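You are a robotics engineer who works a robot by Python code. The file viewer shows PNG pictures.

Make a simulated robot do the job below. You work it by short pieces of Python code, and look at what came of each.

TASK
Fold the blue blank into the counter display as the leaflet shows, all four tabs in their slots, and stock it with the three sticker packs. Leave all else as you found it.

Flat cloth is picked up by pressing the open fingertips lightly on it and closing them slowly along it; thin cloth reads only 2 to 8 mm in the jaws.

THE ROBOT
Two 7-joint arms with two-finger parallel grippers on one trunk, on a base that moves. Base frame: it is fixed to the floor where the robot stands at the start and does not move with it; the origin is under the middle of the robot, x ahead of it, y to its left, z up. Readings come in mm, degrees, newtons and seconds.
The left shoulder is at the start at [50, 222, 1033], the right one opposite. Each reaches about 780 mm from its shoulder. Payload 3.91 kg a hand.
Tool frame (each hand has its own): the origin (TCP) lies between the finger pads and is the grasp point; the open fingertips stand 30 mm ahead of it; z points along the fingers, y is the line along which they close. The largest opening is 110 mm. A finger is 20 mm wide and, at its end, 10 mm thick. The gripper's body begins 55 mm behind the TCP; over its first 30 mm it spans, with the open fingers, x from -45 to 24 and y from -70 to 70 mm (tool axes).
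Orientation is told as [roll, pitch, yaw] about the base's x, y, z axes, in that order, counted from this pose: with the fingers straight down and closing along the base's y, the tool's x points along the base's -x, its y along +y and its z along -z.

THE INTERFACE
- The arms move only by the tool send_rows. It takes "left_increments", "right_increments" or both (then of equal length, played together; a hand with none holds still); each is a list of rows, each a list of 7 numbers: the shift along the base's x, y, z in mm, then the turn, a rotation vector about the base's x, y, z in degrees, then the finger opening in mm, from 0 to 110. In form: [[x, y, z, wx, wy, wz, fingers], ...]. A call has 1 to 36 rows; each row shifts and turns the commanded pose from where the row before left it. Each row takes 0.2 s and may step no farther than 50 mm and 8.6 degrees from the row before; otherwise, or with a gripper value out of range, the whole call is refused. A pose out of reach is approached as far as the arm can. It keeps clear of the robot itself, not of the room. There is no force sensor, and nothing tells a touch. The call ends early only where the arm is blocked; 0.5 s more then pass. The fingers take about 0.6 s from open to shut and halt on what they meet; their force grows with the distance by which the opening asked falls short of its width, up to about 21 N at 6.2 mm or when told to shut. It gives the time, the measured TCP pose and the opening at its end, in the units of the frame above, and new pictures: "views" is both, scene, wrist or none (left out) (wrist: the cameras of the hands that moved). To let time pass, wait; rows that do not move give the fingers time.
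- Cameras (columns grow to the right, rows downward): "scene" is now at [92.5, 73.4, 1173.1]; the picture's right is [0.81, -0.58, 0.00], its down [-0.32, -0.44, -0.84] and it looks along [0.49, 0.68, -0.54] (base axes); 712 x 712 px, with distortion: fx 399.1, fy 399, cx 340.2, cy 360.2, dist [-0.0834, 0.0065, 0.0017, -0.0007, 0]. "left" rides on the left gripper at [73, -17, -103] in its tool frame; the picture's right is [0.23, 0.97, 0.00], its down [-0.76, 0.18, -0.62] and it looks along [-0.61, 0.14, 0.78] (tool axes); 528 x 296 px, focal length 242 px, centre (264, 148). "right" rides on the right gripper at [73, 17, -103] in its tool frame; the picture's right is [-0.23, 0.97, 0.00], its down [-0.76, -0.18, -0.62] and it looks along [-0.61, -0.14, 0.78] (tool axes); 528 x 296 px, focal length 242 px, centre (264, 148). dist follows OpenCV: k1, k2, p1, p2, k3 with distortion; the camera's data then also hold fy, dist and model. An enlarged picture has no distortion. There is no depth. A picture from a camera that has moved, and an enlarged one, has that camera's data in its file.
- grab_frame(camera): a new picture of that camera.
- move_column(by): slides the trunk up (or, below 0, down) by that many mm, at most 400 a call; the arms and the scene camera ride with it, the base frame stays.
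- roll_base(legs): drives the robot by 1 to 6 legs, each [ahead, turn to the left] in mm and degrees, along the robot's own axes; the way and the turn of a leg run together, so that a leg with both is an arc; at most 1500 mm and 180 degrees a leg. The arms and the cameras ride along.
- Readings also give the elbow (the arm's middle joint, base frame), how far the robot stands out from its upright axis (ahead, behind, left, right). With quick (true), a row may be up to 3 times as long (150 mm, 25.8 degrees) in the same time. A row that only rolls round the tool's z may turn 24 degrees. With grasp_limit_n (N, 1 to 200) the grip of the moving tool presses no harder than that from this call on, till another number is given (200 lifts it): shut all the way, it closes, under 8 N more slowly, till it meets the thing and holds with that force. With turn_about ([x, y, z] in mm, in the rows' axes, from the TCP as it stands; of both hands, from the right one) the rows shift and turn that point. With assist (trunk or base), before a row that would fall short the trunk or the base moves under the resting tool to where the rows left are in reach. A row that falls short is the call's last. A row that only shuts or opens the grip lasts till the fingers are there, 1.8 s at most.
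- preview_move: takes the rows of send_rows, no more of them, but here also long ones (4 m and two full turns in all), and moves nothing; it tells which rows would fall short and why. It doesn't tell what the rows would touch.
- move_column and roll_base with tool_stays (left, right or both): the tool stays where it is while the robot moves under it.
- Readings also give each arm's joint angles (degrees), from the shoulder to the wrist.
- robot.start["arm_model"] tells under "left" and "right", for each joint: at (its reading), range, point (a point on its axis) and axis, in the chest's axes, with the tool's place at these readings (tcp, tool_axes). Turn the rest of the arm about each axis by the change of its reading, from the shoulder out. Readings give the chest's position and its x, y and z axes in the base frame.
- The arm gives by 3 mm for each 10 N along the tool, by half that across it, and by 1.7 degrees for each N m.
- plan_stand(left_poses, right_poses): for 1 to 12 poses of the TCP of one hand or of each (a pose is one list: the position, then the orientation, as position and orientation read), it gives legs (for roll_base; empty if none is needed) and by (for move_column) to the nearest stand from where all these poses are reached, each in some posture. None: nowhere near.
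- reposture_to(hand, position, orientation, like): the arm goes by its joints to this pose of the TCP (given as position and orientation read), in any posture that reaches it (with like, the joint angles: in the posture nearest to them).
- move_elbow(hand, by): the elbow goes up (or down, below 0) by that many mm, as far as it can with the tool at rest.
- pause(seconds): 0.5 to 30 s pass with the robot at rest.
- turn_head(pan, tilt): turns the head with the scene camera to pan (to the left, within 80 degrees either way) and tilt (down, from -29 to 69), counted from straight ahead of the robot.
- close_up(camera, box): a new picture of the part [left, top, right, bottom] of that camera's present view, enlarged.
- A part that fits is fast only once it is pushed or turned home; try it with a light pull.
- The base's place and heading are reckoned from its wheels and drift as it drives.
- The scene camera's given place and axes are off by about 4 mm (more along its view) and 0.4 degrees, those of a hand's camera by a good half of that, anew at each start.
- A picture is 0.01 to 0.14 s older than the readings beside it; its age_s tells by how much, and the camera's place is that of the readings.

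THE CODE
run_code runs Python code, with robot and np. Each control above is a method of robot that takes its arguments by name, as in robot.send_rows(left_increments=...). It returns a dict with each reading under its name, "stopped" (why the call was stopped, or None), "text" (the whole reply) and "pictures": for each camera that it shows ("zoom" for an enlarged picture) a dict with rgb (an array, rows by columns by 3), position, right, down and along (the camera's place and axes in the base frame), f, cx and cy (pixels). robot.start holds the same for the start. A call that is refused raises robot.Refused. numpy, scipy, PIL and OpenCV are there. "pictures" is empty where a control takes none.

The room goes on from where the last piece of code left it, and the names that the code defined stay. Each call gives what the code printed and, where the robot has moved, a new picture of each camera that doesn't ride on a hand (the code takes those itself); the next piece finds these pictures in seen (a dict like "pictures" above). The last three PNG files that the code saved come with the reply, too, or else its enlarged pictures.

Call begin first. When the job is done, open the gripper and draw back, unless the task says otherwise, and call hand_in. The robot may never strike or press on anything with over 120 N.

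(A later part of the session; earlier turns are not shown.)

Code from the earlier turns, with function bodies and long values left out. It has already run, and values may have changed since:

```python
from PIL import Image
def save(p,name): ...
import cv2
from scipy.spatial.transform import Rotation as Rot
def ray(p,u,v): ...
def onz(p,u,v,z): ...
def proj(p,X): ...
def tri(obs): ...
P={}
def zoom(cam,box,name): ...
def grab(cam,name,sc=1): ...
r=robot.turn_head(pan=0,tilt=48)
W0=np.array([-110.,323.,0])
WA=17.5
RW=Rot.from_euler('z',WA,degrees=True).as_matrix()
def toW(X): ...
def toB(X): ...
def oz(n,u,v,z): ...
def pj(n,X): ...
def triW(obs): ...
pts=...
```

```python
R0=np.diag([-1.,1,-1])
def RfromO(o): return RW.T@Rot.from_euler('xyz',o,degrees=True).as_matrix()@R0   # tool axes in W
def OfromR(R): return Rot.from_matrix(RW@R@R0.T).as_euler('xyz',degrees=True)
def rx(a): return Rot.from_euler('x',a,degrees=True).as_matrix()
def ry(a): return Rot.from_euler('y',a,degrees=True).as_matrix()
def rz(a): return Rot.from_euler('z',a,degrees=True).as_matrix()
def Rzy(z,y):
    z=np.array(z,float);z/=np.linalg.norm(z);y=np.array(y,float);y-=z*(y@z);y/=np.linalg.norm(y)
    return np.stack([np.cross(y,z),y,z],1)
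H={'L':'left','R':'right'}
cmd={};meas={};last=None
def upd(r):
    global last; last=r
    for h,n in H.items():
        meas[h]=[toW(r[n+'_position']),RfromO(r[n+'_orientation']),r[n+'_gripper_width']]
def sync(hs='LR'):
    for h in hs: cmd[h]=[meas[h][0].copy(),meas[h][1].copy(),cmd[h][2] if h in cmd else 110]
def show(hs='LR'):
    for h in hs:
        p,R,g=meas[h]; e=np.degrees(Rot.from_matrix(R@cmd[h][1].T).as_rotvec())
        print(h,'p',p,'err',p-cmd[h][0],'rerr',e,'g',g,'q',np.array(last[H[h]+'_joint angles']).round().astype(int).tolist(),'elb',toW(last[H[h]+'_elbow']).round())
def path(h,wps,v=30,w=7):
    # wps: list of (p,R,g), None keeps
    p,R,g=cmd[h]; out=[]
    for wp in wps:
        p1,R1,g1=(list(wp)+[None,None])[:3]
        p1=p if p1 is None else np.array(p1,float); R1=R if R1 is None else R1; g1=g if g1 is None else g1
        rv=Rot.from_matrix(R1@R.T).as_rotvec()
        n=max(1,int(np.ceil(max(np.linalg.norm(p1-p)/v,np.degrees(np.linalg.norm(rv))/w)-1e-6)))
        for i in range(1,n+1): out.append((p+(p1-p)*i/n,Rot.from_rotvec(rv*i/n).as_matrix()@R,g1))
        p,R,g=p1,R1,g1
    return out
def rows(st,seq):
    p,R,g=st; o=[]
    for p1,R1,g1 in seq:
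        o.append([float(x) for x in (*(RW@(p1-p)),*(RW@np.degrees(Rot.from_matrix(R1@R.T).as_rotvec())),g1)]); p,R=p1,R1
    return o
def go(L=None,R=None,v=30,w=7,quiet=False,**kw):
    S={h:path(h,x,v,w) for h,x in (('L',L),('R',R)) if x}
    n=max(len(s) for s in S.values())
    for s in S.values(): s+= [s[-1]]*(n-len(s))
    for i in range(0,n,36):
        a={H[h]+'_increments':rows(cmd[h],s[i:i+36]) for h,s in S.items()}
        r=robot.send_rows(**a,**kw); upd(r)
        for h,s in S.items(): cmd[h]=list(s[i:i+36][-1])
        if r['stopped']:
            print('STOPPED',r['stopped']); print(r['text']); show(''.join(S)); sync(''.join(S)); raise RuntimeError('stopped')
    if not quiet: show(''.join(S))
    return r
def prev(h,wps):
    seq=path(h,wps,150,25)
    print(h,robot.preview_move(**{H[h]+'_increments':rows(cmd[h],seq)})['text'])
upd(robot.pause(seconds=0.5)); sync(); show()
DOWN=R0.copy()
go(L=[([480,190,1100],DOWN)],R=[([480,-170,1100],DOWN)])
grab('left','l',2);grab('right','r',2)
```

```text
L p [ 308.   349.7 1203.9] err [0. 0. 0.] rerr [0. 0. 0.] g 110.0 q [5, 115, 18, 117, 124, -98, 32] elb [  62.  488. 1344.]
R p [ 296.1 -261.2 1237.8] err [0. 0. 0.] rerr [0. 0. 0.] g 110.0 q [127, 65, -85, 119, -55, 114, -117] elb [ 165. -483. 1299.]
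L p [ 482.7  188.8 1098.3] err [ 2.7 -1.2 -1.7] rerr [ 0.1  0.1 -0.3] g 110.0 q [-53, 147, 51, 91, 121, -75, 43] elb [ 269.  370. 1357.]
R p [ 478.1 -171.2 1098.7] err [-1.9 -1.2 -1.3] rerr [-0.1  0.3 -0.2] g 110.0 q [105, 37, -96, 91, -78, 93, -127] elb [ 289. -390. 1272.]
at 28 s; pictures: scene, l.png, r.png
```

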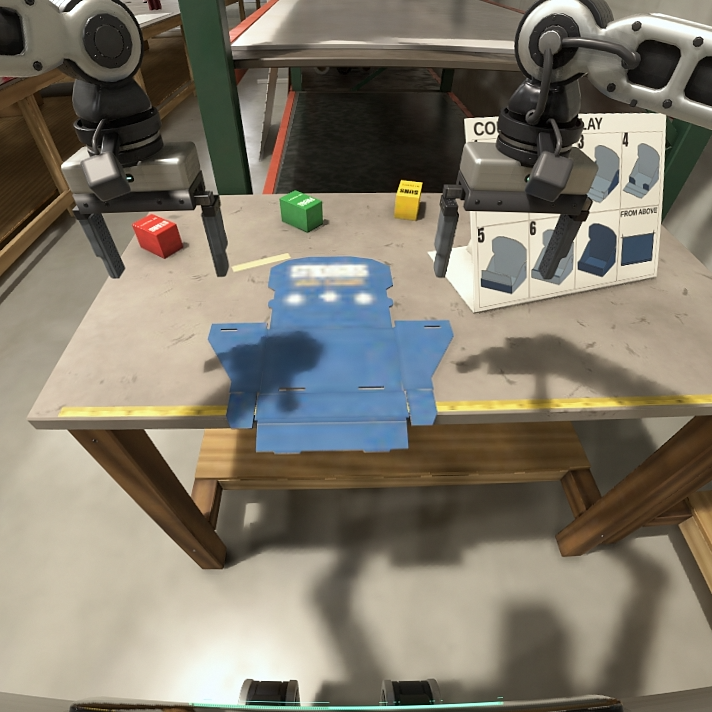

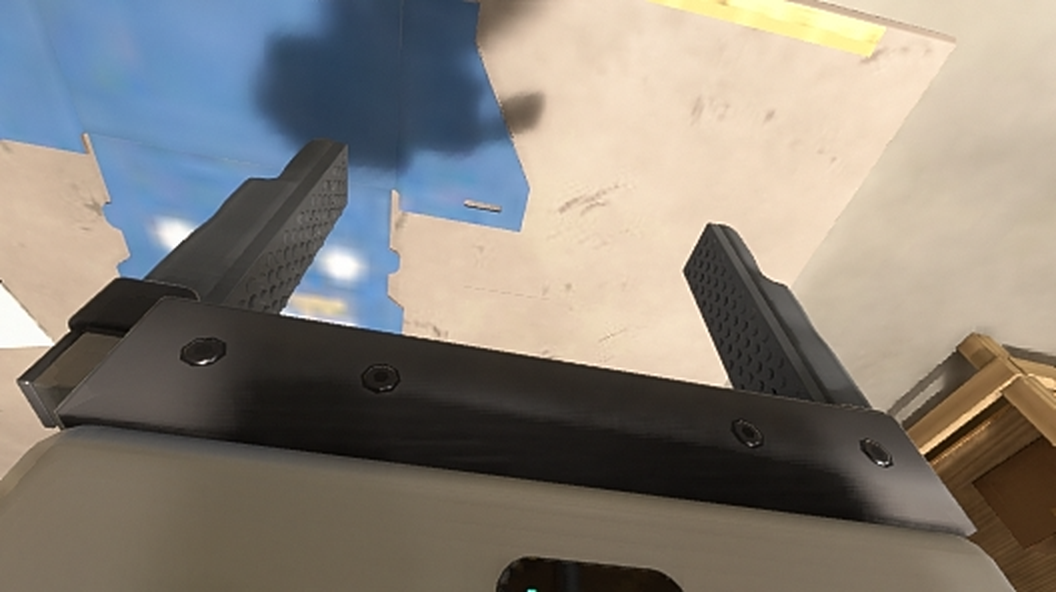

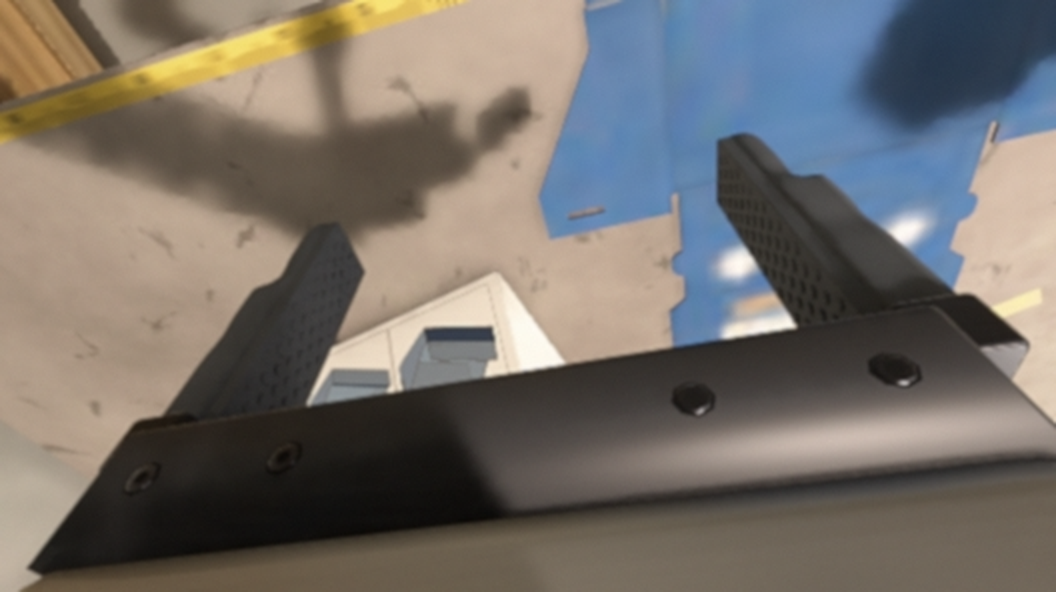

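```python
print(triW([('b0',38,272),('l',521/2,231/2)]))
print(triW([('b0',84.5,289.5),('l',483/2,206/2)]))
print(triW([('b0',678,264),('r',550/2,239/2)]))
print(triW([('b0',632.5,281.5),('r',586/2,214/2)]))
print(triW([('b0',531,266),('r',671/2,212/2),('l',86/2,154/2)]))
print(triW([('b0',187,271),('r',996/2,142/2),('l',399/2,211/2)]))
AM=robot.start['arm_model']
def fk(h,q):
    m=AM[H[h]]; T=np.eye(4); pts=[]
    for i in range(7):
        a=np.array(m['axis'][i]);a=a/np.linalg.norm(a);c=np.array(m['point'][i])
        pts.append(T[:3,:3]@c+T[:3,3])
        Ri=Rot.from_rotvec(a*np.radians(q[i]-m['at'][i])).as_matrix()
        Ti=np.eye(4);Ti[:3,:3]=Ri;Ti[:3,3]=c-Ri@c;T=T@Ti
    p=T[:3,:3]@np.array(m['tcp'])+T[:3,3]; R=T[:3,:3]@np.array(m['tool_axes']).T
    return p,R,np.array(pts)
def chest():
    return toW(last['chest position']),RW.T@np.array(last['chest axes']).T
def fkW(h,q,dz=0):
    c,C=chest();c=c+[0,0,dz];p,R,pts=fk(h,q);return c+C@p,C@R,c+pts@C.T
from scipy.optimize import least_squares
def ik(h,p,R,q0=None,dz=0,n=25,seed=0):
    rg=np.array(AM[H[h]]['range']);mid=rg.mean(1);half=(rg[:,1]-rg[:,0])/2;rs=np.random.RandomState(seed);out=[]
    def f(q,k):
        pp,RR,_=fkW(h,q,dz);return np.r_[pp-p,200*Rot.from_matrix(RR@R.T).as_rotvec(),k*((q-mid)/half)**3]
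    for i in range(n if q0 is None else 1):
        s=mid+half*rs.uniform(-.8,.8,7) if q0 is None else np.clip(q0,rg[:,0]+.1,rg[:,1]-.1)
        o=least_squares(f,s,bounds=(rg[:,0],rg[:,1]),args=(2.,),max_nfev=60)
        if np.linalg.norm(o.fun[:6])<2:
            if not any(np.abs(o.x-x[1]).max()<12 for x in out): out.append((float(np.min(half-np.abs(o.x-mid))),o.x,fkW(h,o.x,dz)[2][3]))
    out.sort(key=lambda x:-x[0]);return out
def pik(h,p,R,**k):
    o=ik(h,np.array(p,float),R,**k)
    for m,q,e in o[:4]: print(h,'margin',round(m),q.round().astype(int).tolist(),'elb',e.round())
    if not o: print(h,'none')
    return o
for h in 'LR':
    print(fkW(h,last[H[h]+'_joint angles'])[0],meas[h][0])
pik('L',[500,100,930],DOWN);pik('R',[500,-100,930],DOWN)
```

```text
(array([591.8, 205.2, 893.8]), [2.8, 2.8])
(array([578.7, 175.1, 891.9]), [2.4, 2.4])
(array([ 596. , -180.8,  894.7]), [2.0, 2.0])
(array([ 582.7, -151.6,  892.9]), [2.0, 2.0])
(array([601.2, -91.7, 885.9]), [3.4, 2.9, 1.7])
(array([595.1, 116.9, 890.2]), [2.9, 2.3, 1.9])
[ 482.7  189.8 1098.7] [ 482.7  188.8 1098.3]
[ 478.8 -170.7 1098.5] [ 478.1 -171.2 1098.7]
L margin 38 [85, 24, -100, 81, -92, 77, -123] elb [ 332.  326. 1183.]
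L margin 28 [75, 25, -85, 81, 77, -87, 56] elb [ 324.  328. 1142.]
L margin 19 [65, 23, -70, 81, 66, -96, 53] elb [ 313.  319. 1099.]
R margin 38 [85, 23, -100, 80, -92, 77, -123] elb [ 329. -324. 1183.]
R margin 27 [74, 24, -83, 80, 75, -88, 55] elb [ 319. -325. 1135.]
at 28 s; pictures: none, as the robot has not moved
```

```python
def repo(h,p,R,like,g=None):
    r=robot.reposture_to(hand=H[h],position=[float(x) for x in toB(p)],orientation=[float(x) for x in OfromR(R)],like=[float(x) for x in like])
    upd(r); cmd[h]=[np.array(p,float),R.copy(),cmd[h][2]]; 
    if r['stopped']: print(r['stopped'])
    show(h); return r
go(L=[([400,260,1130],DOWN)])
o=pik('L',[400,260,1130],DOWN,q0=[105,37,-96,91,-78,93,-127])
try: repo('L',[400,260,1130],DOWN,o[0][1])
except robot.Refused as e: print(e)
```

```text
L p [ 400.9  258.5 1130.2] err [ 0.9 -1.5  0.2] rerr [-0.1 -0.1 -0.3] g 110.0 q [-38, 128, 46, 110, 118, -81, 44] elb [ 183.  448. 1358.]
L margin 18 [116, 60, -101, 111, -74, 97, -129] elb [ 205.  470. 1281.]
L p [ 400.5  259.6 1130.2] err [ 0.5 -0.4  0.2] rerr [-0.   0.1  0.2] g 110.0 q [113, 60, -97, 110, -74, 99, -128] elb [ 207.  468. 1272.]
at 35 s; pictures: scene
```

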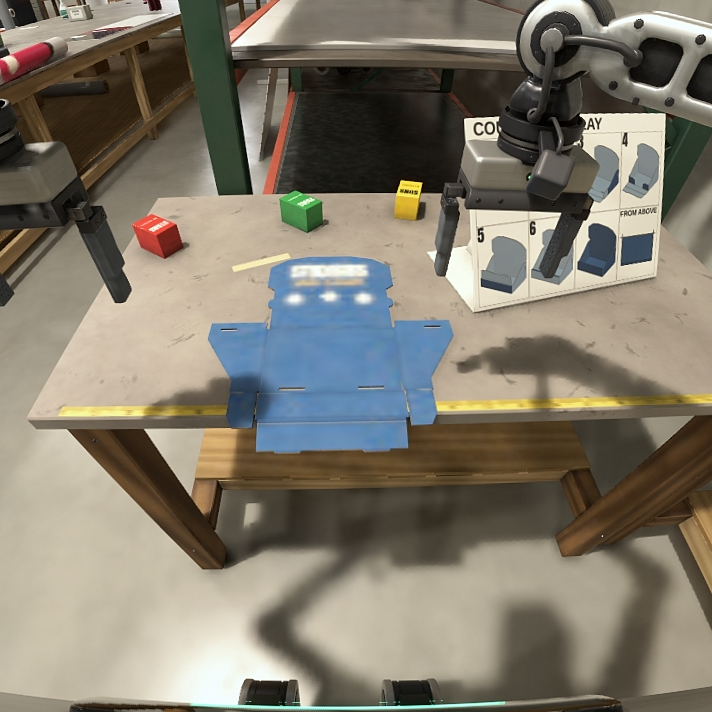

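```python
go(L=[([520,260,1000],DOWN,0),([520,260,935],)],R=[([490,-230,1000],DOWN,0),([490,-230,935],)])
def touch(h,dz=-1.5,n=14,thr=1.6):
    e0=meas[h][0][2]-cmd[h][0][2]
    for i in range(n):
        go(**{h:[(cmd[h][0]+[0,0,dz],)]},quiet=True)
        e=meas[h][0][2]-cmd[h][0][2]-e0
        print(h,round(cmd[h][0][2],1),meas[h][0],round(e,1))
        if e>thr: break
touch('L');touch('R')
zoom('scene',[120,300,240,420],'t1');zoom('scene',[440,310,560,430],'t2')
```

```text
L p [520.6 258.3 933.3] err [ 0.6 -1.7 -1.7] rerr [ 0.1 -0.2  0. ] g 0.0 q [89, 43, -105, 79, -88, 74, -143] elb [ 288.  410. 1200.]
R p [ 488.2 -232.   935.5] err [-1.8 -2.   0.5] rerr [-0.1 -0.1  0.1] g 0.1 q [89, 43, -104, 88, -90, 75, -135] elb [ 279. -413. 1199.]
L 933.5 [520.8 259.1 933.3] 1.5
L 932.0 [520.2 259.9 931.2] 0.9
L 930.5 [519.8 260.  930. ] 1.2
L 929.0 [520.1 258.6 928.6] 1.3
L 927.5 [520.3 260.  926.7] 0.9
L 926.0 [521.  260.2 925.8] 1.5
L 924.5 [520.2 260.3 923.9] 1.1
L 923.0 [519.5 259.5 922.9] 1.6
R 933.5 [ 489.9 -233.1  934.8] 0.7
R 932.0 [ 488.9 -231.8  931.5] -1.1
R 930.5 [ 488.9 -231.6  932. ] 0.9
R 929.0 [ 488.4 -230.7  927.9] -1.7
R 927.5 [ 488.8 -231.8  926.8] -1.3
R 926.0 [ 489.4 -231.9  926.5] -0.1
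R 924.5 [ 489.7 -230.9  923.6] -1.5
R 923.0 [ 489.2 -231.4  923.6] 0.0
R 921.5 [ 489.9 -230.5  921.6] -0.5
R 920.0 [ 488.8 -231.3  918.7] -1.9
R 918.5 [ 487.7 -231.5  919. ] -0.1
R 917.0 [ 488.1 -231.4  916.8] -0.8
R 915.5 [ 488.3 -229.8  916.3] 0.2
R 914.0 [ 488.5 -233.   914.6] 0.0
at 49 s; pictures: scene, t1.png, t2.png
```

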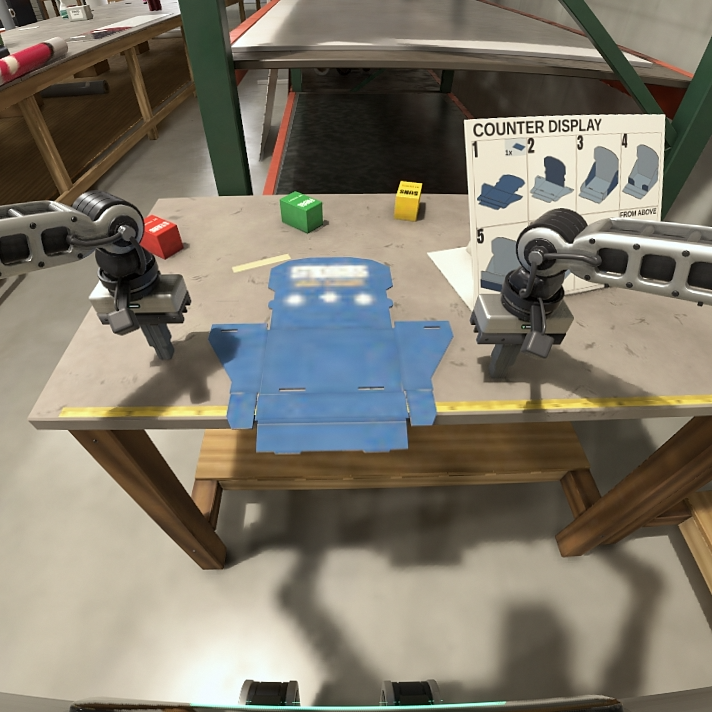

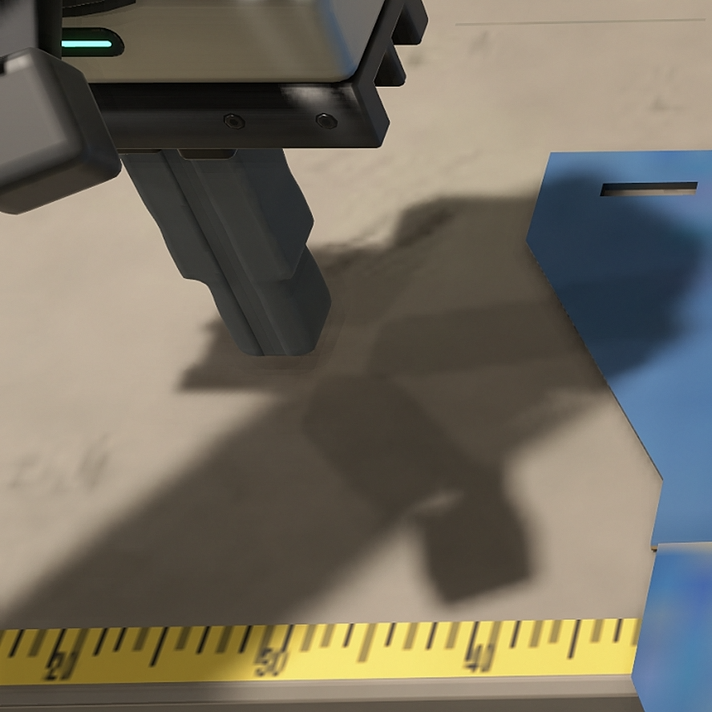

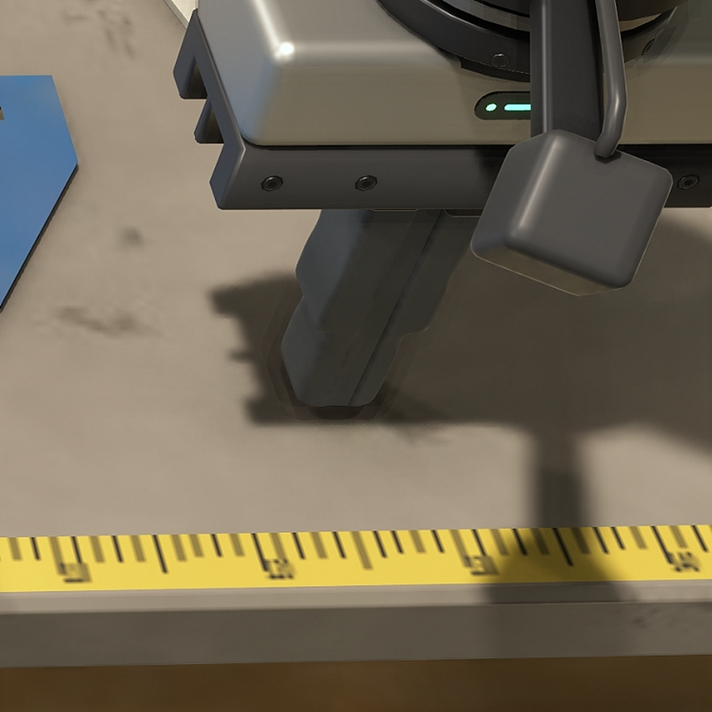

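```python
def touch(h,dz=-1.5,n=14,thr=2.8):
    for i in range(n):
        go(**{h:[(cmd[h][0]+[0,0,dz],)]},quiet=True)
        e=meas[h][0][2]-cmd[h][0][2]
        print(h,round(cmd[h][0][2],1),meas[h][0],round(e,1))
        if e>thr: break
touch('R');touch('L')
zoom('scene',[120,300,240,420],'t1');zoom('scene',[440,310,560,430],'t2')
```

```text
R 912.5 [ 487.6 -230.1  911.7] -0.8
R 911.0 [ 487.7 -230.5  912. ] 1.0
R 909.5 [ 487.8 -229.8  909.8] 0.3
R 908.0 [ 487.9 -229.7  909.8] 1.8
R 906.5 [ 488.1 -229.8  909.8] 3.3
L 921.5 [518.1 261.1 921.8] 0.3
L 920.0 [519.9 260.6 920.8] 0.8
L 918.5 [519.8 260.  918.2] -0.3
L 917.0 [518.2 260.  916.1] -0.9
L 915.5 [518.9 259.9 916.1] 0.6
L 914.0 [518.4 259.8 915.6] 1.6
L 912.5 [519.3 260.6 912.6] 0.1
L 911.0 [520.1 261.6 910.8] -0.2
L 909.5 [519.9 260.  911.4] 1.9
L 908.0 [519.9 260.  911.4] 3.4
at 57 s; pictures: scene, t1.png, t2.png
```

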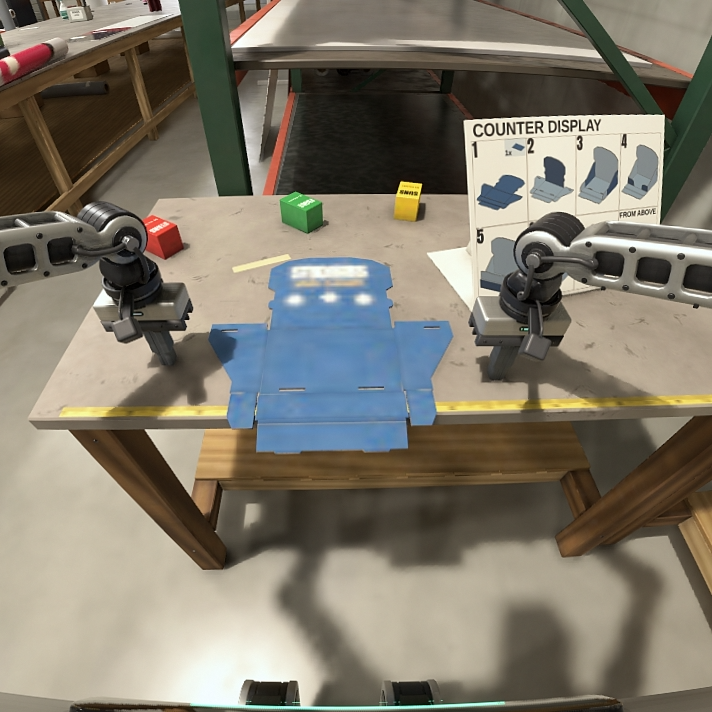

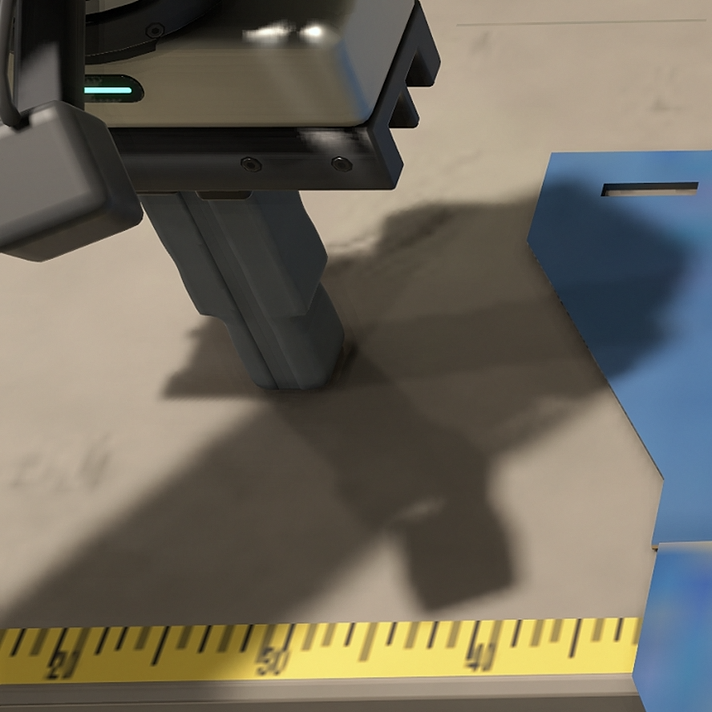

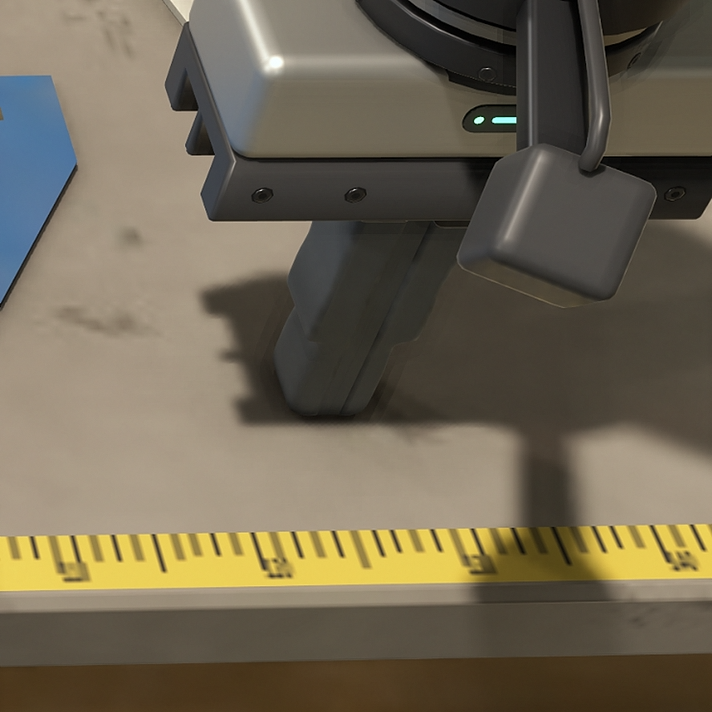

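```python
ZT=880.5
print(oz('t1',285,389,ZT+0.5),oz('t2',332,415,ZT+0.5))
go(L=[([520,260,960],)],R=[([490,-230,960],)])
for k,uv in pts.items(): print(k,oz('b0',*uv,ZT+2.5))
print('edge',oz('b0',0,531,ZT),oz('b0',712,517,ZT))
```

```text
[516.4 260.8 881. ] [ 484.1 -232.9  881. ]
L p [518.7 258.6 960.2] err [-1.3 -1.4  0.2] rerr [ 0.1 -0.2  0. ] g 0.0 q [91, 44, -103, 81, -88, 78, -143] elb [ 283.  417. 1210.]
R p [ 489.6 -229.2  960. ] err [-0.4  0.8  0. ] rerr [0. 0. 0.] g 0.1 q [91, 44, -103, 90, -89, 78, -135] elb [ 276. -416. 1209.]
FBL [591.1 113.2 883. ]
FBR [595.  -89.7 883. ]
FFL [460.5 110.2 883. ]
FFR [462.5 -92.1 883. ]
sBL0 [606.2 117.3 883. ]
sBL1 [605.9 208.3 883. ]
sL2 [569.6 207.1 883. ]
sL3 [482.3 154.6 883. ]
sL4 [462.8 152.7 883. ]
eL0 [462.5 114.1 883. ]
eL1 [404.  112.7 883. ]
eL2 [404.2 140.8 883. ]
eL3 [423.4 150.2 883. ]
fwL [416.7 111.  883. ]
fwR [419.4 -93.6 883. ]
stL [409.7 107.1 883. ]
stR [411.8 -89.7 883. ]
inL [369.9 103.2 883. ]
inR [372.7 -87.4 883. ]
tabL [367.1  79.3 883. ]
tabR [369.3 -63.3 883. ]
sBR0 [609.3 -93.5 883. ]
sBR1 [ 610.5 -184.2  883. ]
sR2 [ 574.5 -184.4  883. ]
sR3 [ 487.2 -134.8  883. ]
sR4 [ 466.8 -133.6  883. ]
eR0 [466.4 -95.7 883. ]
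eR1 [407.8 -96.1 883. ]
eR2 [ 408.2 -124.   883. ]
eR3 [ 427.5 -132.7  883. ]
slL0 [589.9 190.5 883. ]
slL1 [590.6 163.6 883. ]
slR0 [ 594.7 -139.9  883. ]
slR1 [ 595.4 -167.3  883. ]
fsL0 [467.6  83.9 883. ]
fsL1 [468.   47.1 883. ]
fsR0 [469.5 -28.1 883. ]
fsR1 [469.9 -64.5 883. ]
btL [655.4 120.5 883. ]
btR [658.  -95.1 883. ]
bnL [693.5 114.2 883. ]
bnR [694.3 -87.2 883. ]
bhL [702.2 126.5 883. ]
bhR [705.1 -99.6 883. ]
bcL [761.9 128.4 883. ]
bcR [766.4 -99.8 883. ]
btop [798.6  16.1 883. ]
edge [419.5 188.6 880.5] [ 425.4 -166.4  880.5]
at 58 s; pictures: scene
```

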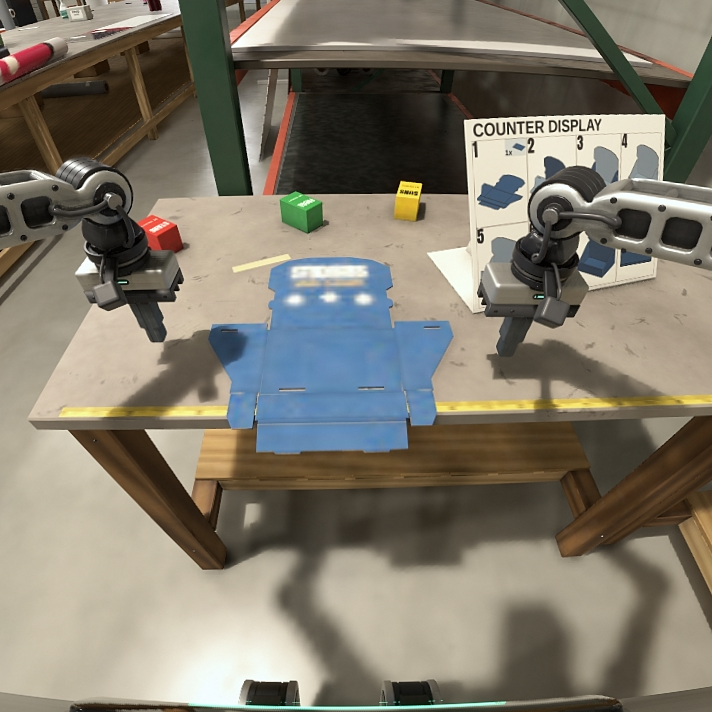

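```python
p=seen['scene']
for uv in [(474,312),(657,277),(428,253),(160,257),(305,232),(406,221),(30,419)]: print(uv,oz(p,*uv,ZT))
LED=np.array([35,0,-85.])
cal=[];ims=[]
go(R=[([430,-300,1050],DOWN)],quiet=True)
for pos,yaw,pit in [([470,200,950],0,0),([470,20,950],-25,0),([480,-90,950],-30,0),([650,0,950],0,-20),([680,200,950],25,-20),([650,120,1060],-10,-15),([520,0,1060],-30,0),([560,150,980],35,10),([560,60,940],-20,-35)]:
    go(L=[(pos,rz(yaw)@ry(pit)@DOWN)],quiet=True)
    X=meas['L'][0]+meas['L'][1]@LED
    s=grab('scene','tmp'); u,v=pj(s,X)[0]
    z=robot.close_up(camera='scene',box=[int(u-45),int(v-45),int(u+45),int(v+45)])['pictures']['zoom']
    cal.append((z,[x.copy() if hasattr(x,'copy') else x for x in meas['L']],[cmd['L'][0].copy(),cmd['L'][1].copy()])); ims.append(cv2.resize(z['rgb'],(356,356),interpolation=cv2.INTER_AREA))
import os; os.remove('tmp.png')
Image.fromarray(np.vstack([np.hstack(ims[i:i+3]) for i in (0,3,6)])).save('m.png')
```

```text
(474, 312) [ 636.4 -234.   880.5]
(657, 277) [ 749.8 -645.5  880.5]
(428, 253) [ 818.2 -183.1  880.5]
(160, 257) [812.5 362.5 880.5]
(305, 232) [900.7  70.8 880.5]
(406, 221) [ 948.8 -154.3  880.5]
(30, 419) [418.4 432.8 880.5]
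at 75 s; pictures: scene, m.png
```

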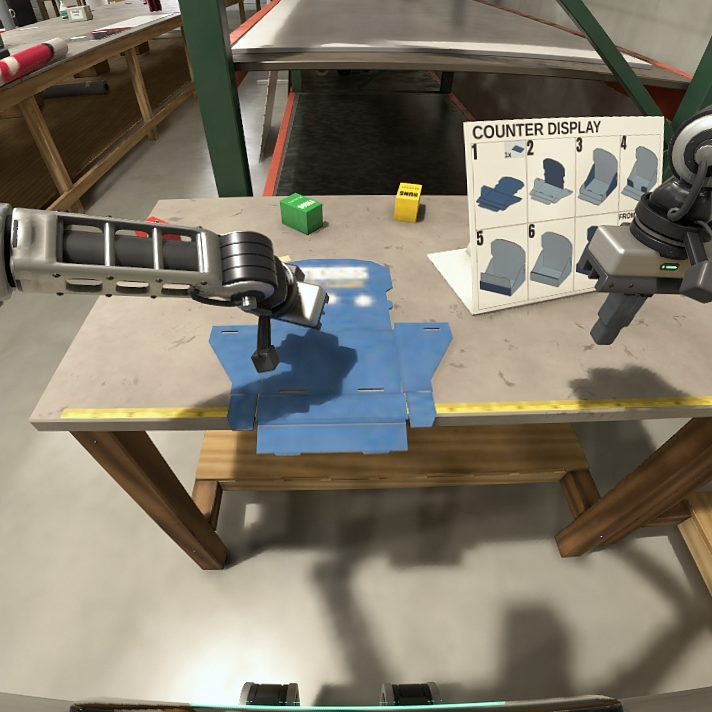

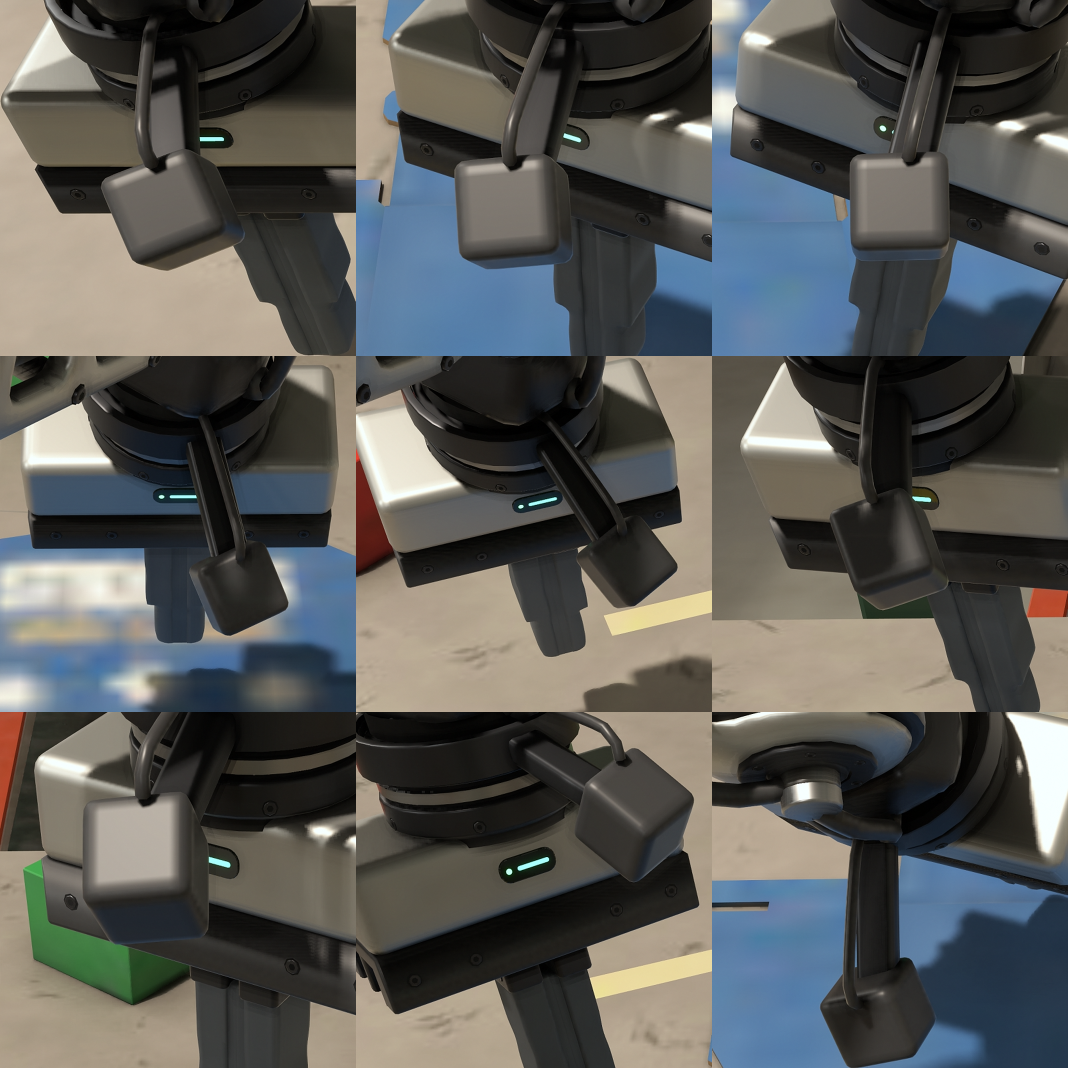

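```python
ob={0:{0:(50,194),2:(279,194),3:(337,194)},1:{0:(71,149),2:(284,219),3:(350,239)},2:{0:(45,144),1:(107,167),2:(262,224),3:(330,248)},
3:{0:(56,176),1:(110,176),3:(304,174)},4:{0:(72,213),1:(125,200)},5:{0:(92,194),2:(290,209),3:(340,213)},6:{0:(70,189),2:(292,254)},7:{0:(59,268),1:(120,247),2:(260,198),3:(315,179)}}
def corr(p,c):
    A=np.stack([p['right'],p['down'],p['along']],1); q=dict(p)
    q['position']=np.array(p['position'])+A@c[:3]; B=A@Rot.from_rotvec(np.radians(c[3:6])).as_matrix()
    q['right'],q['down'],q['along']=B.T; return q
def res(x):
    r=[]
    for i,d in ob.items():
        z,m,c=cal[i]; q=corr(z,x[:6]); pos=(m[0]+c[0])/2
        for k,(u,v) in d.items():
            X=pos+m[1]@np.array([x[6],[x[8],x[9],-x[9],-x[8]][k],x[7]])
            dist=np.linalg.norm(toB(X)-q['position'])
            r+=list((pj(q,X)[0]-[2*u,2*v])*dist/q['f'])
    return np.r_[np.array(r)/0.8,x[:3]/4,x[3:6]/0.4,(x[6]-24)/1.]
o=least_squares(res,np.r_[np.zeros(6),24,-65,55,30]); print(np.round(o.x,2).tolist()); print(o.fun*0.8)
CS=o.x[:6].copy()
print(oz(corr(P['t1'],CS),285,389,ZT+0.5),oz(corr(P['t2'],CS),332,415,ZT+0.5))
for k in ['FBL','FBR','FFL','FFR','sBL1','sBR1','btop','tabL']: print(k,oz(corr(P['b0'],CS),*pts[k],ZT+2.5))
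```

```text
[-0.64, 15.04, 11.25, 0.77, 0.03, -0.21, 25.96, -57.46, 44.17, 24.68]
[ 4.4  0.3  4.3  0.4  6.5  0.4 -2.1  1.8 -1.7  1.2 -2.2  1.3  1.1  1.6
  0.1  1.1  0.5  0.9 -0.3  0.8  1.6  1.7  1.4  1.7 -0.7  2.3 -1.3 -1.3
 -1.9 -0.8 -0.3 -1.2 -1.7 -1.3  0.6 -1.2 -0.9 -2.9 -1.9 -3.8 -0.9 -1.1
 -1.6 -0.7 -1.2 -0.2 -2.   0.2 -0.1  3.   2.2  1.5  0.1 -0.4  1.6]
[505.6 253.  881. ] [ 476.2 -225.8  881. ]
FBL [579.7 110.5 883. ]
FBR [584.6 -86.7 883. ]
FFL [451.5 106.9 883. ]
FFR [454.3 -89.  883. ]
sBL1 [593.8 202.9 883. ]
sBR1 [ 600.5 -178.8  883. ]
btop [786.2  16.8 883. ]
tabL [360.5  76.6 883. ]
at 75 s; pictures: none, as the robot has not moved
```

```python
for z,m,c in cal: print(m[0],m[0]-c[0],np.degrees(Rot.from_matrix(m[1]@c[1].T).as_rotvec()),toW(z['position']),np.round(RW.T@z['along'],4).tolist(),z['f'],z['cx'],z['cy'])
print(toW(P['b0']['position']),np.round(RW.T@P['b0']['along'],4).tolist(),P['b0']['f'],P['b0']['cx'],P['b0']['cy'])
show(); print(last['text'])
```

```text
[472.5 200.6 950.8] [2.5 0.6 0.8] [ 0.2 -0.2  0. ] [ 120.8    0.1 1330. ] [0.6705, -0.0045, -0.7419] 2955.0 1759.9 611.8
[469.2  19.5 950.1] [-0.8 -0.5  0.1] [-0.   0.1 -0.1] [ 120.4    0.3 1322.9] [0.6709, -0.0046, -0.7416] 3131.0 625.9 674.3
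[479.4 -91.2 949.6] [-0.6 -1.2 -0.4] [ 0.2  0.1 -0. ] [ 120.7    0.1 1328. ] [0.6706, -0.0047, -0.7418] 3109.9 -154.3 696.8
[650.   -0.7 948.4] [-0.  -0.7 -1.6] [-0.   0.1  0.2] [ 120.7    0.  1328. ] [0.6707, -0.0046, -0.7418] 3089.3 372.9 1148.4
[678.9 202.  949.2] [-1.1  2.  -0.8] [-0.2 -0.3 -0.3] [ 120.7    0.  1328. ] [0.6706, -0.0046, -0.7418] 2999.5 1318.1 1228.1
[ 649.1  120.1 1059.6] [-0.9  0.1 -0.4] [-0.2 -0.1 -0.3] [ 120.7    0.2 1328. ] [0.6706, -0.0047, -0.7418] 2869.8 1199.2 1735.6
[ 521.4   -0.9 1060. ] [ 1.4 -0.9  0. ] [-0.  -0.1  0.1] [ 120.8    0.3 1328.2] [0.6706, -0.0046, -0.7419] 3006.0 511.5 1549.1
[560.3 148.9 979.5] [ 0.3 -1.1 -0.5] [ 0.1 -0.2 -0.1] [ 120.8   -0.1 1328.2] [0.6706, -0.0045, -0.7418] 3002.7 1249.3 1251.3
[558.5  59.4 940.1] [-1.5 -0.6  0.1] [-0.1 -0.2 -0.2] [ 120.7    0.1 1332.3] [0.6707, -0.0046, -0.7418] 3116.9 916.6 610.8
[ 120.7    0.  1327.8] [0.6706, -0.0045, -0.7418] 1070.9 384.1 371.2
L p [558.5  59.4 940.1] err [-1.5 -0.6  0.1] rerr [-0.1 -0.2 -0.2] g 0.0 q [89, 26, -112, 91, -125, 47, -115] elb [ 328.  336. 1203.]
R p [ 429.6 -301.3 1050. ] err [-0.4 -1.3  0. ] rerr [0. 0. 0.] g 0.1 q [103, 62, -102, 105, -84, 88, -139] elb [ 202. -479. 1248.]
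t: 75.5
left_position: [404.8, 547.6, 940.1]
left_orientation: [-0.1, -35.2, -2.6]
left_gripper_width: 0.0
left_joint angles: [89.3, 25.6, -111.9, 90.9, -125.2, 47.1, -115.1]
left_elbow: [101.9, 742.2, 1202.8]
right_position: [390.3, 164.8, 1050.0]
right_orientation: [0.0, 0.0, 17.5]
right_gripper_width: 0.1
right_joint angles: [103.1, 62.3, -101.6, 104.8, -84.2, 88.4, -138.6]
right_elbow: [226.9, -73.4, 1248.2]
left joints allow a turn about the tool's z of: [80.0, -330.0]
trunk travel left (down, up): [-455.0, 27.0]
robot x, y, heading: [-110.0, 323.2, 16.9]
stands out: [584.0, 293.0, 404.0, 543.0]
chest position: [-107.7, 323.9, 1213.7]
chest axes: [[0.9557, 0.2943, 0.0], [-0.2943, 0.9557, -0.0001], [0.0, 0.0001, 1.0]]
head pan, tilt: [0.0, 47.9]
at 75 s; pictures: none, as the robot has not moved
```

```python
ob0=dict(ob)
for drop in [(0,),(0,1)]:
    ob={k:v for k,v in ob0.items() if k not in drop}
    o=least_squares(res,np.r_[np.zeros(6),24,-65,55,30]); print(np.round(o.x,2).tolist()); print(o.fun*0.8)
    CS=o.x[:6].copy()
    print(oz(corr(P['t1'],CS),285,389,ZT+0.5),oz(corr(P['t2'],CS),332,415,ZT+0.5))
    for k in ['FBL','FBR','FFL','FFR','sBL1','sBR1','btop','tabL']: print(k,oz(corr(P['b0'],CS),*pts[k],ZT+2.5))
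```

```text
[-1.73, 2.68, -2.94, -0.45, 0.06, 0.19, 24.23, -62.65, 45.32, 25.34]
[-0.3  1.1  0.4  0.6 -0.1  0.8  0.5 -0.  -0.4 -0.5  0.3 -0.5 -0.6 -0.6
  0.8  0.5  0.8  0.3 -0.3  0.4  0.  -1.1 -0.4 -0.9 -0.3  0.7 -0.4  0.5
  2.3  0.5 -0.3 -0.8 -0.7 -1.2  0.1  0.4 -0.6  0.4 -0.1 -0.2 -0.9 -0.2
 -0.3  0.5 -0.6 -0.9  0.1  0.4  0.2]
[507.6 260.6 881. ] [ 473.5 -230.1  881. ]
FBL [580.7 113.4 883. ]
FBR [583.6 -88.  883. ]
FFL [451.8 111.1 883. ]
FFR [452.8 -90.2 883. ]
sBL1 [595.7 207.8 883. ]
sBR1 [ 598.4 -181.7  883. ]
btop [783.8  16.2 883. ]
tabL [359.1  80.7 883. ]
[-1.84, 1.93, -2.21, -0.55, 0.05, 0.2, 24.54, -62.29, 45.24, 25.4]
[ 0.6  0.3 -0.4 -0.2  0.5 -0.1 -0.5 -0.3  0.9  0.5  0.8  0.4 -0.2  0.4
 -0.  -1.  -0.6 -0.9 -0.5  0.7 -0.5  0.4  2.1  0.5 -0.4 -0.6 -0.7 -1.
  0.2  0.6 -0.6  0.6  0.1 -0.1 -0.8 -0.1 -0.4  0.4 -0.4 -1.1  0.1  0.4
  0.4]
[507.4 260.4 881. ] [ 473.3 -229.6  881. ]
FBL [580.2 113.3 883. ]
FBR [583.  -87.7 883. ]
FFL [451.7 111.1 883. ]
FFR [452.7 -89.9 883. ]
sBL1 [595.2 207.5 883. ]
sBR1 [ 597.7 -181.2  883. ]
btop [782.4  16.3 883. ]
tabL [359.2  80.8 883. ]
at 75 s; pictures: none, as the robot has not moved
```

```python
ob={k:v for k,v in ob0.items() if k not in (0,)}
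def res2(x):
    a=oz(corr(P['t1'],x[:6]),285,389,ZT+0.5)[:2]-[510.5,260.2]; b=oz(corr(P['t2'],x[:6]),332,415,ZT+0.5)[:2]-[478.8,-230.2]
    return np.r_[res(x),a/0.8,b/0.8]
o=least_squares(res2,np.r_[np.zeros(6),24,-65,55,30]); print(np.round(o.x,2).tolist()); print(o.fun*0.8)
CS=o.x[:6].copy()
CC={'scene':CS,'left':np.zeros(6),'right':np.zeros(6)}
def zoom(cam,box,name):
    r=robot.close_up(camera=cam,box=[int(b) for b in box]); p=corr(r['pictures']['zoom'],CC[cam]); P[name]=p; save(p,name+'.png'); return p
def grab(cam,name=None,sc=1):
    r=robot.grab_frame(camera=cam); p=corr(r['pictures'][cam],CC[cam])
    if name is None: return p
    P[name]=p
    im=Image.fromarray(p['rgb'])
    if sc!=1: im=im.resize((im.width*sc,im.height*sc),Image.LANCZOS)
    im.save(name+'.png'); return p
def zat(X,size,name,cam='scene'):
    s=grab(cam); u,v=pj(s,X)[0]; d=np.linalg.norm(toB(X)-s['position']); hh=size/2*s['f']/d
    Hh,Ww=s['rgb'].shape[:2]; hw=hh*Ww/Hh
    u=np.clip(u,hw,Ww-hw); v=np.clip(v,hh,Hh-hh)
    return zoom(cam,[max(0,u-hw),max(0,v-hh),min(Ww,u+hw),min(Hh,v+hh)],name)
def top(p,x0,x1,y0,y1,z,name,sc=2,grid=20):
    xs=np.arange(x1,x0,-1/sc);ys=np.arange(y1,y0,-1/sc);Xg,Yg=np.meshgrid(xs,ys,indexing='ij')
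    uv=pj(p,np.stack([Xg.ravel(),Yg.ravel(),np.full(Xg.size,z)],1)).reshape(*Xg.shape,2).astype(np.float32)
    im=cv2.remap(np.ascontiguousarray(p['rgb']),uv[...,0],uv[...,1],cv2.INTER_CUBIC); ov=im.copy()
    for x in range(int(np.ceil(x0/grid))*grid,int(x1),grid):
        r=int((x1-x)*sc);cv2.line(ov,(0,r),(im.shape[1],r),(255,255,255),1)
    for y in range(int(np.ceil(y0/grid))*grid,int(y1),grid):
        c=int((y1-y)*sc);cv2.line(ov,(c,0),(c,im.shape[0]),(255,255,255),1)
    im=cv2.addWeighted(im,.75,ov,.25,0)
    for x in range(int(np.ceil(x0/grid))*grid,int(x1),grid): cv2.putText(im,str(x),(0,int((x1-x)*sc)+4),0,.38,(255,0,0),1)
    for y in range(int(np.ceil(y0/grid/2))*grid*2,int(y1),grid*2): cv2.putText(im,str(y),(int((y1-y)*sc)-12,10),0,.38,(255,0,0),1)
    Image.fromarray(im).save(name+'.png')
P['b0c']=corr(P['b0'],CS)
BP={k:oz('b0c',*uv,ZT+2.5) for k,uv in pts.items()}
c=(BP['FFL']+BP['FFR'])/2; d=(BP['FBL']+BP['FBR'])/2-c; ang=np.degrees(np.arctan2(d[1],d[0])); print(c,ang)
for k,X in BP.items(): print(k,(rz(-ang)@(X-c))[:2],end='; ')
print('edge',oz('b0c',0,531,ZT),oz('b0c',712,517,ZT))
top(P['b0c'],340,810,-220,240,ZT+2.5,'top')
go(L=[([480,260,1050],DOWN)])
```

```text
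[-0.27, 2.59, -2.38, -0.23, -0.08, 0.03, 23.6, -64.48, 45.25, 25.32]
[-0.4  1.1  0.3  0.7 -0.2  0.8  0.8  0.3 -0.1 -0.2  0.6 -0.1 -0.2 -0.2
  1.   1.1  1.   0.9  0.1  1.2  0.  -0.9 -0.4 -0.7 -0.1  0.6 -0.3  0.4
  2.3  0.4 -0.1 -1.1 -0.5 -1.6 -0.6 -0.  -1.3  0.1 -0.7 -0.3 -1.4 -0.2
 -0.1  0.5 -0.5 -0.5 -0.2  0.1 -0.3 -0.7  0.9 -1.4 -0.7]
[455.2  10.1 883. ] 1.1913149101775093
FBL [130.9 101. ]; FBR [ 130.4 -101. ]; FFL [  1.2 100.9]; FFR [  -1.2 -100.9]; sBL0 [146.  104.9]; sBL1 [147.7 195.5]; sL2 [111.6 195.1]; sL3 [ 23.7 144.7]; sL4 [  4.3 143.2]; eL0 [  3.3 104.7]; eL1 [-54.9 104.5]; eL2 [-54.2 132.5]; eL3 [-34.8 141.5]; fwL [-42.4 102.5]; fwR [ -44.  -101.5]; stL [-49.4  98.8]; stR [-51.5 -97.5]; inL [-89.2  95.8]; inR [-90.3 -94.5]; tabL [-92.4  72. ]; tabR [-93.3 -70.4]; sBR0 [ 144.5 -105.1]; sBR1 [ 143.7 -195.3]; sR2 [ 108.  -194.9]; sR3 [  22.5 -143.8]; sR4 [   2.2 -142.3]; eR0 [   2.6 -104.5]; eR1 [ -55.6 -103.8]; eR2 [ -55.9 -131.6]; eR3 [ -36.8 -140.6]; slL0 [131.4 178.1]; slL1 [131.5 151.3]; slR0 [ 129. -151.]; slR1 [ 129.1 -178.3]; fsL0 [ 7.7 74.4]; fsL1 [ 7.3 37.8]; fsR0 [  7.2 -37.2]; fsR1 [  6.8 -73.5]; btL [194.8 107. ]; btR [ 192.6 -107.6]; bnL [232.4  99.9]; bnR [ 228.8 -100.5]; bhL [241.3 112. ]; bhR [ 239.1 -113. ]; bcL [300.3 112.6]; bcR [ 299.8 -114.3]; btop [334.2   0.1]; edge [413.4 189.3 880.5] [ 419.2 -164.8  880.5]
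L p [ 480.1  259.6 1049.5] err [ 0.1 -0.4 -0.5] rerr [-0.1 -0.  -0. ] g 0.0 q [108, 50, -110, 94, -79, 84, -138] elb [ 251.  435. 1268.]
at 78 s; pictures: scene, top.png
```

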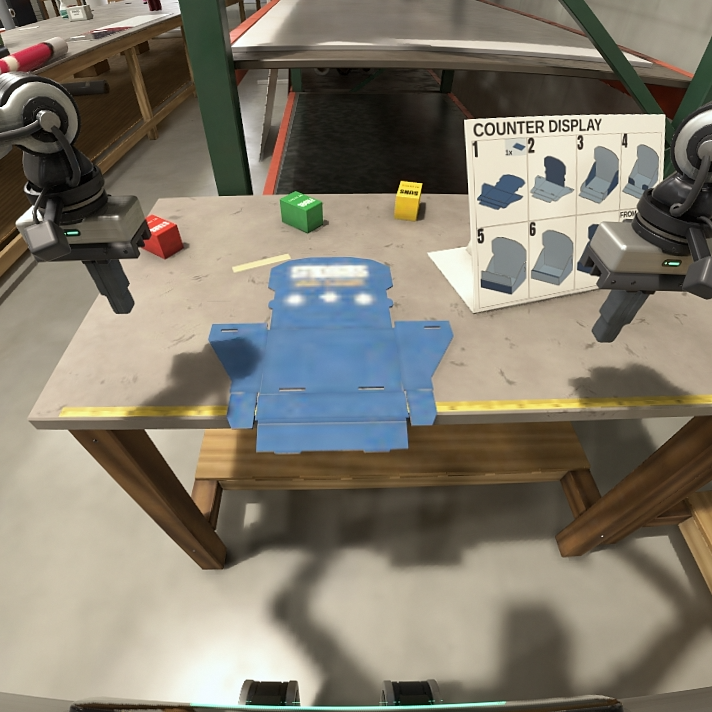

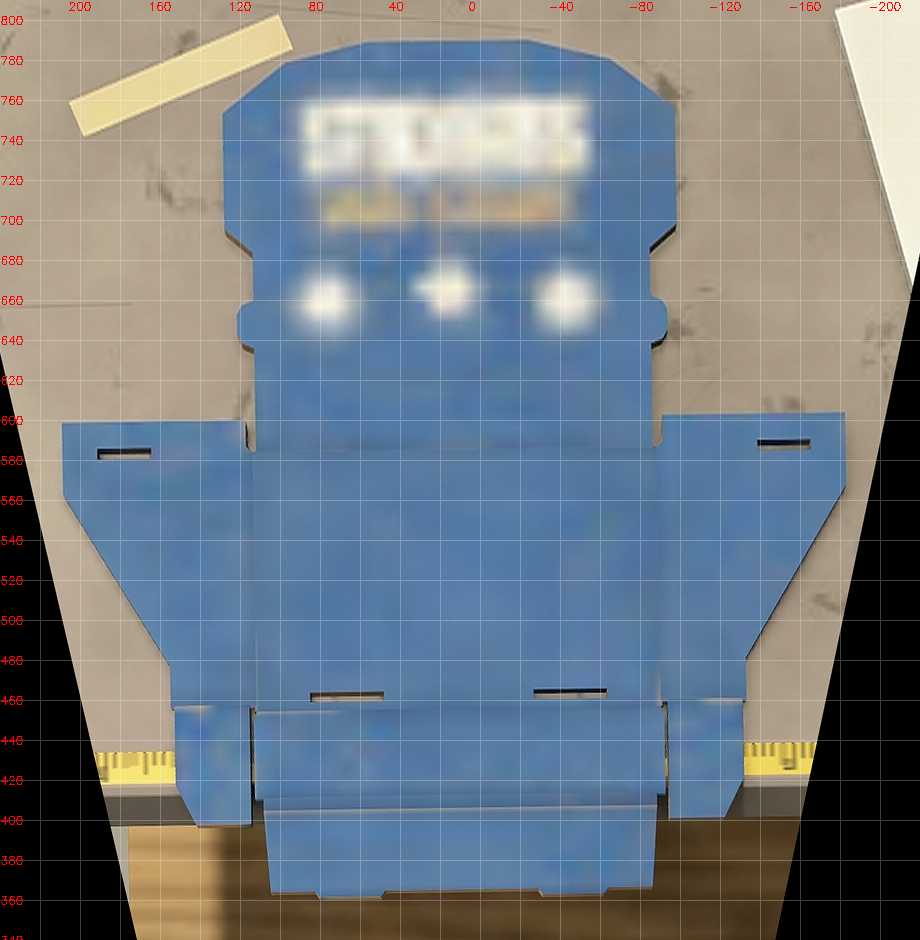

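```python
zat([650,-90,883],90,'z1')
Rl=rz(-90)@ry(-35)@DOWN
o=pik('L',[650,265,925],Rl)
prev('L',[([620,280,1000],Rl),([650,265,925],Rl)])
```

```text
L none
L left hand would fall short: row 2, 3, 4, 5 (row 2: joint 7 at its end (1 is at the shoulder); short by 30.0 mm and 19.0 degrees; no clear posture reaches the last pose from here; it does with the base 100.0 mm ahead and 0.0 to the left; it does with the tool turned by [7.0, -23.0, 17.0] degrees about the base axes; with assist the robot looks for a place from which the rows are in reach)
at 78 s; pictures: scene, z1.png
```

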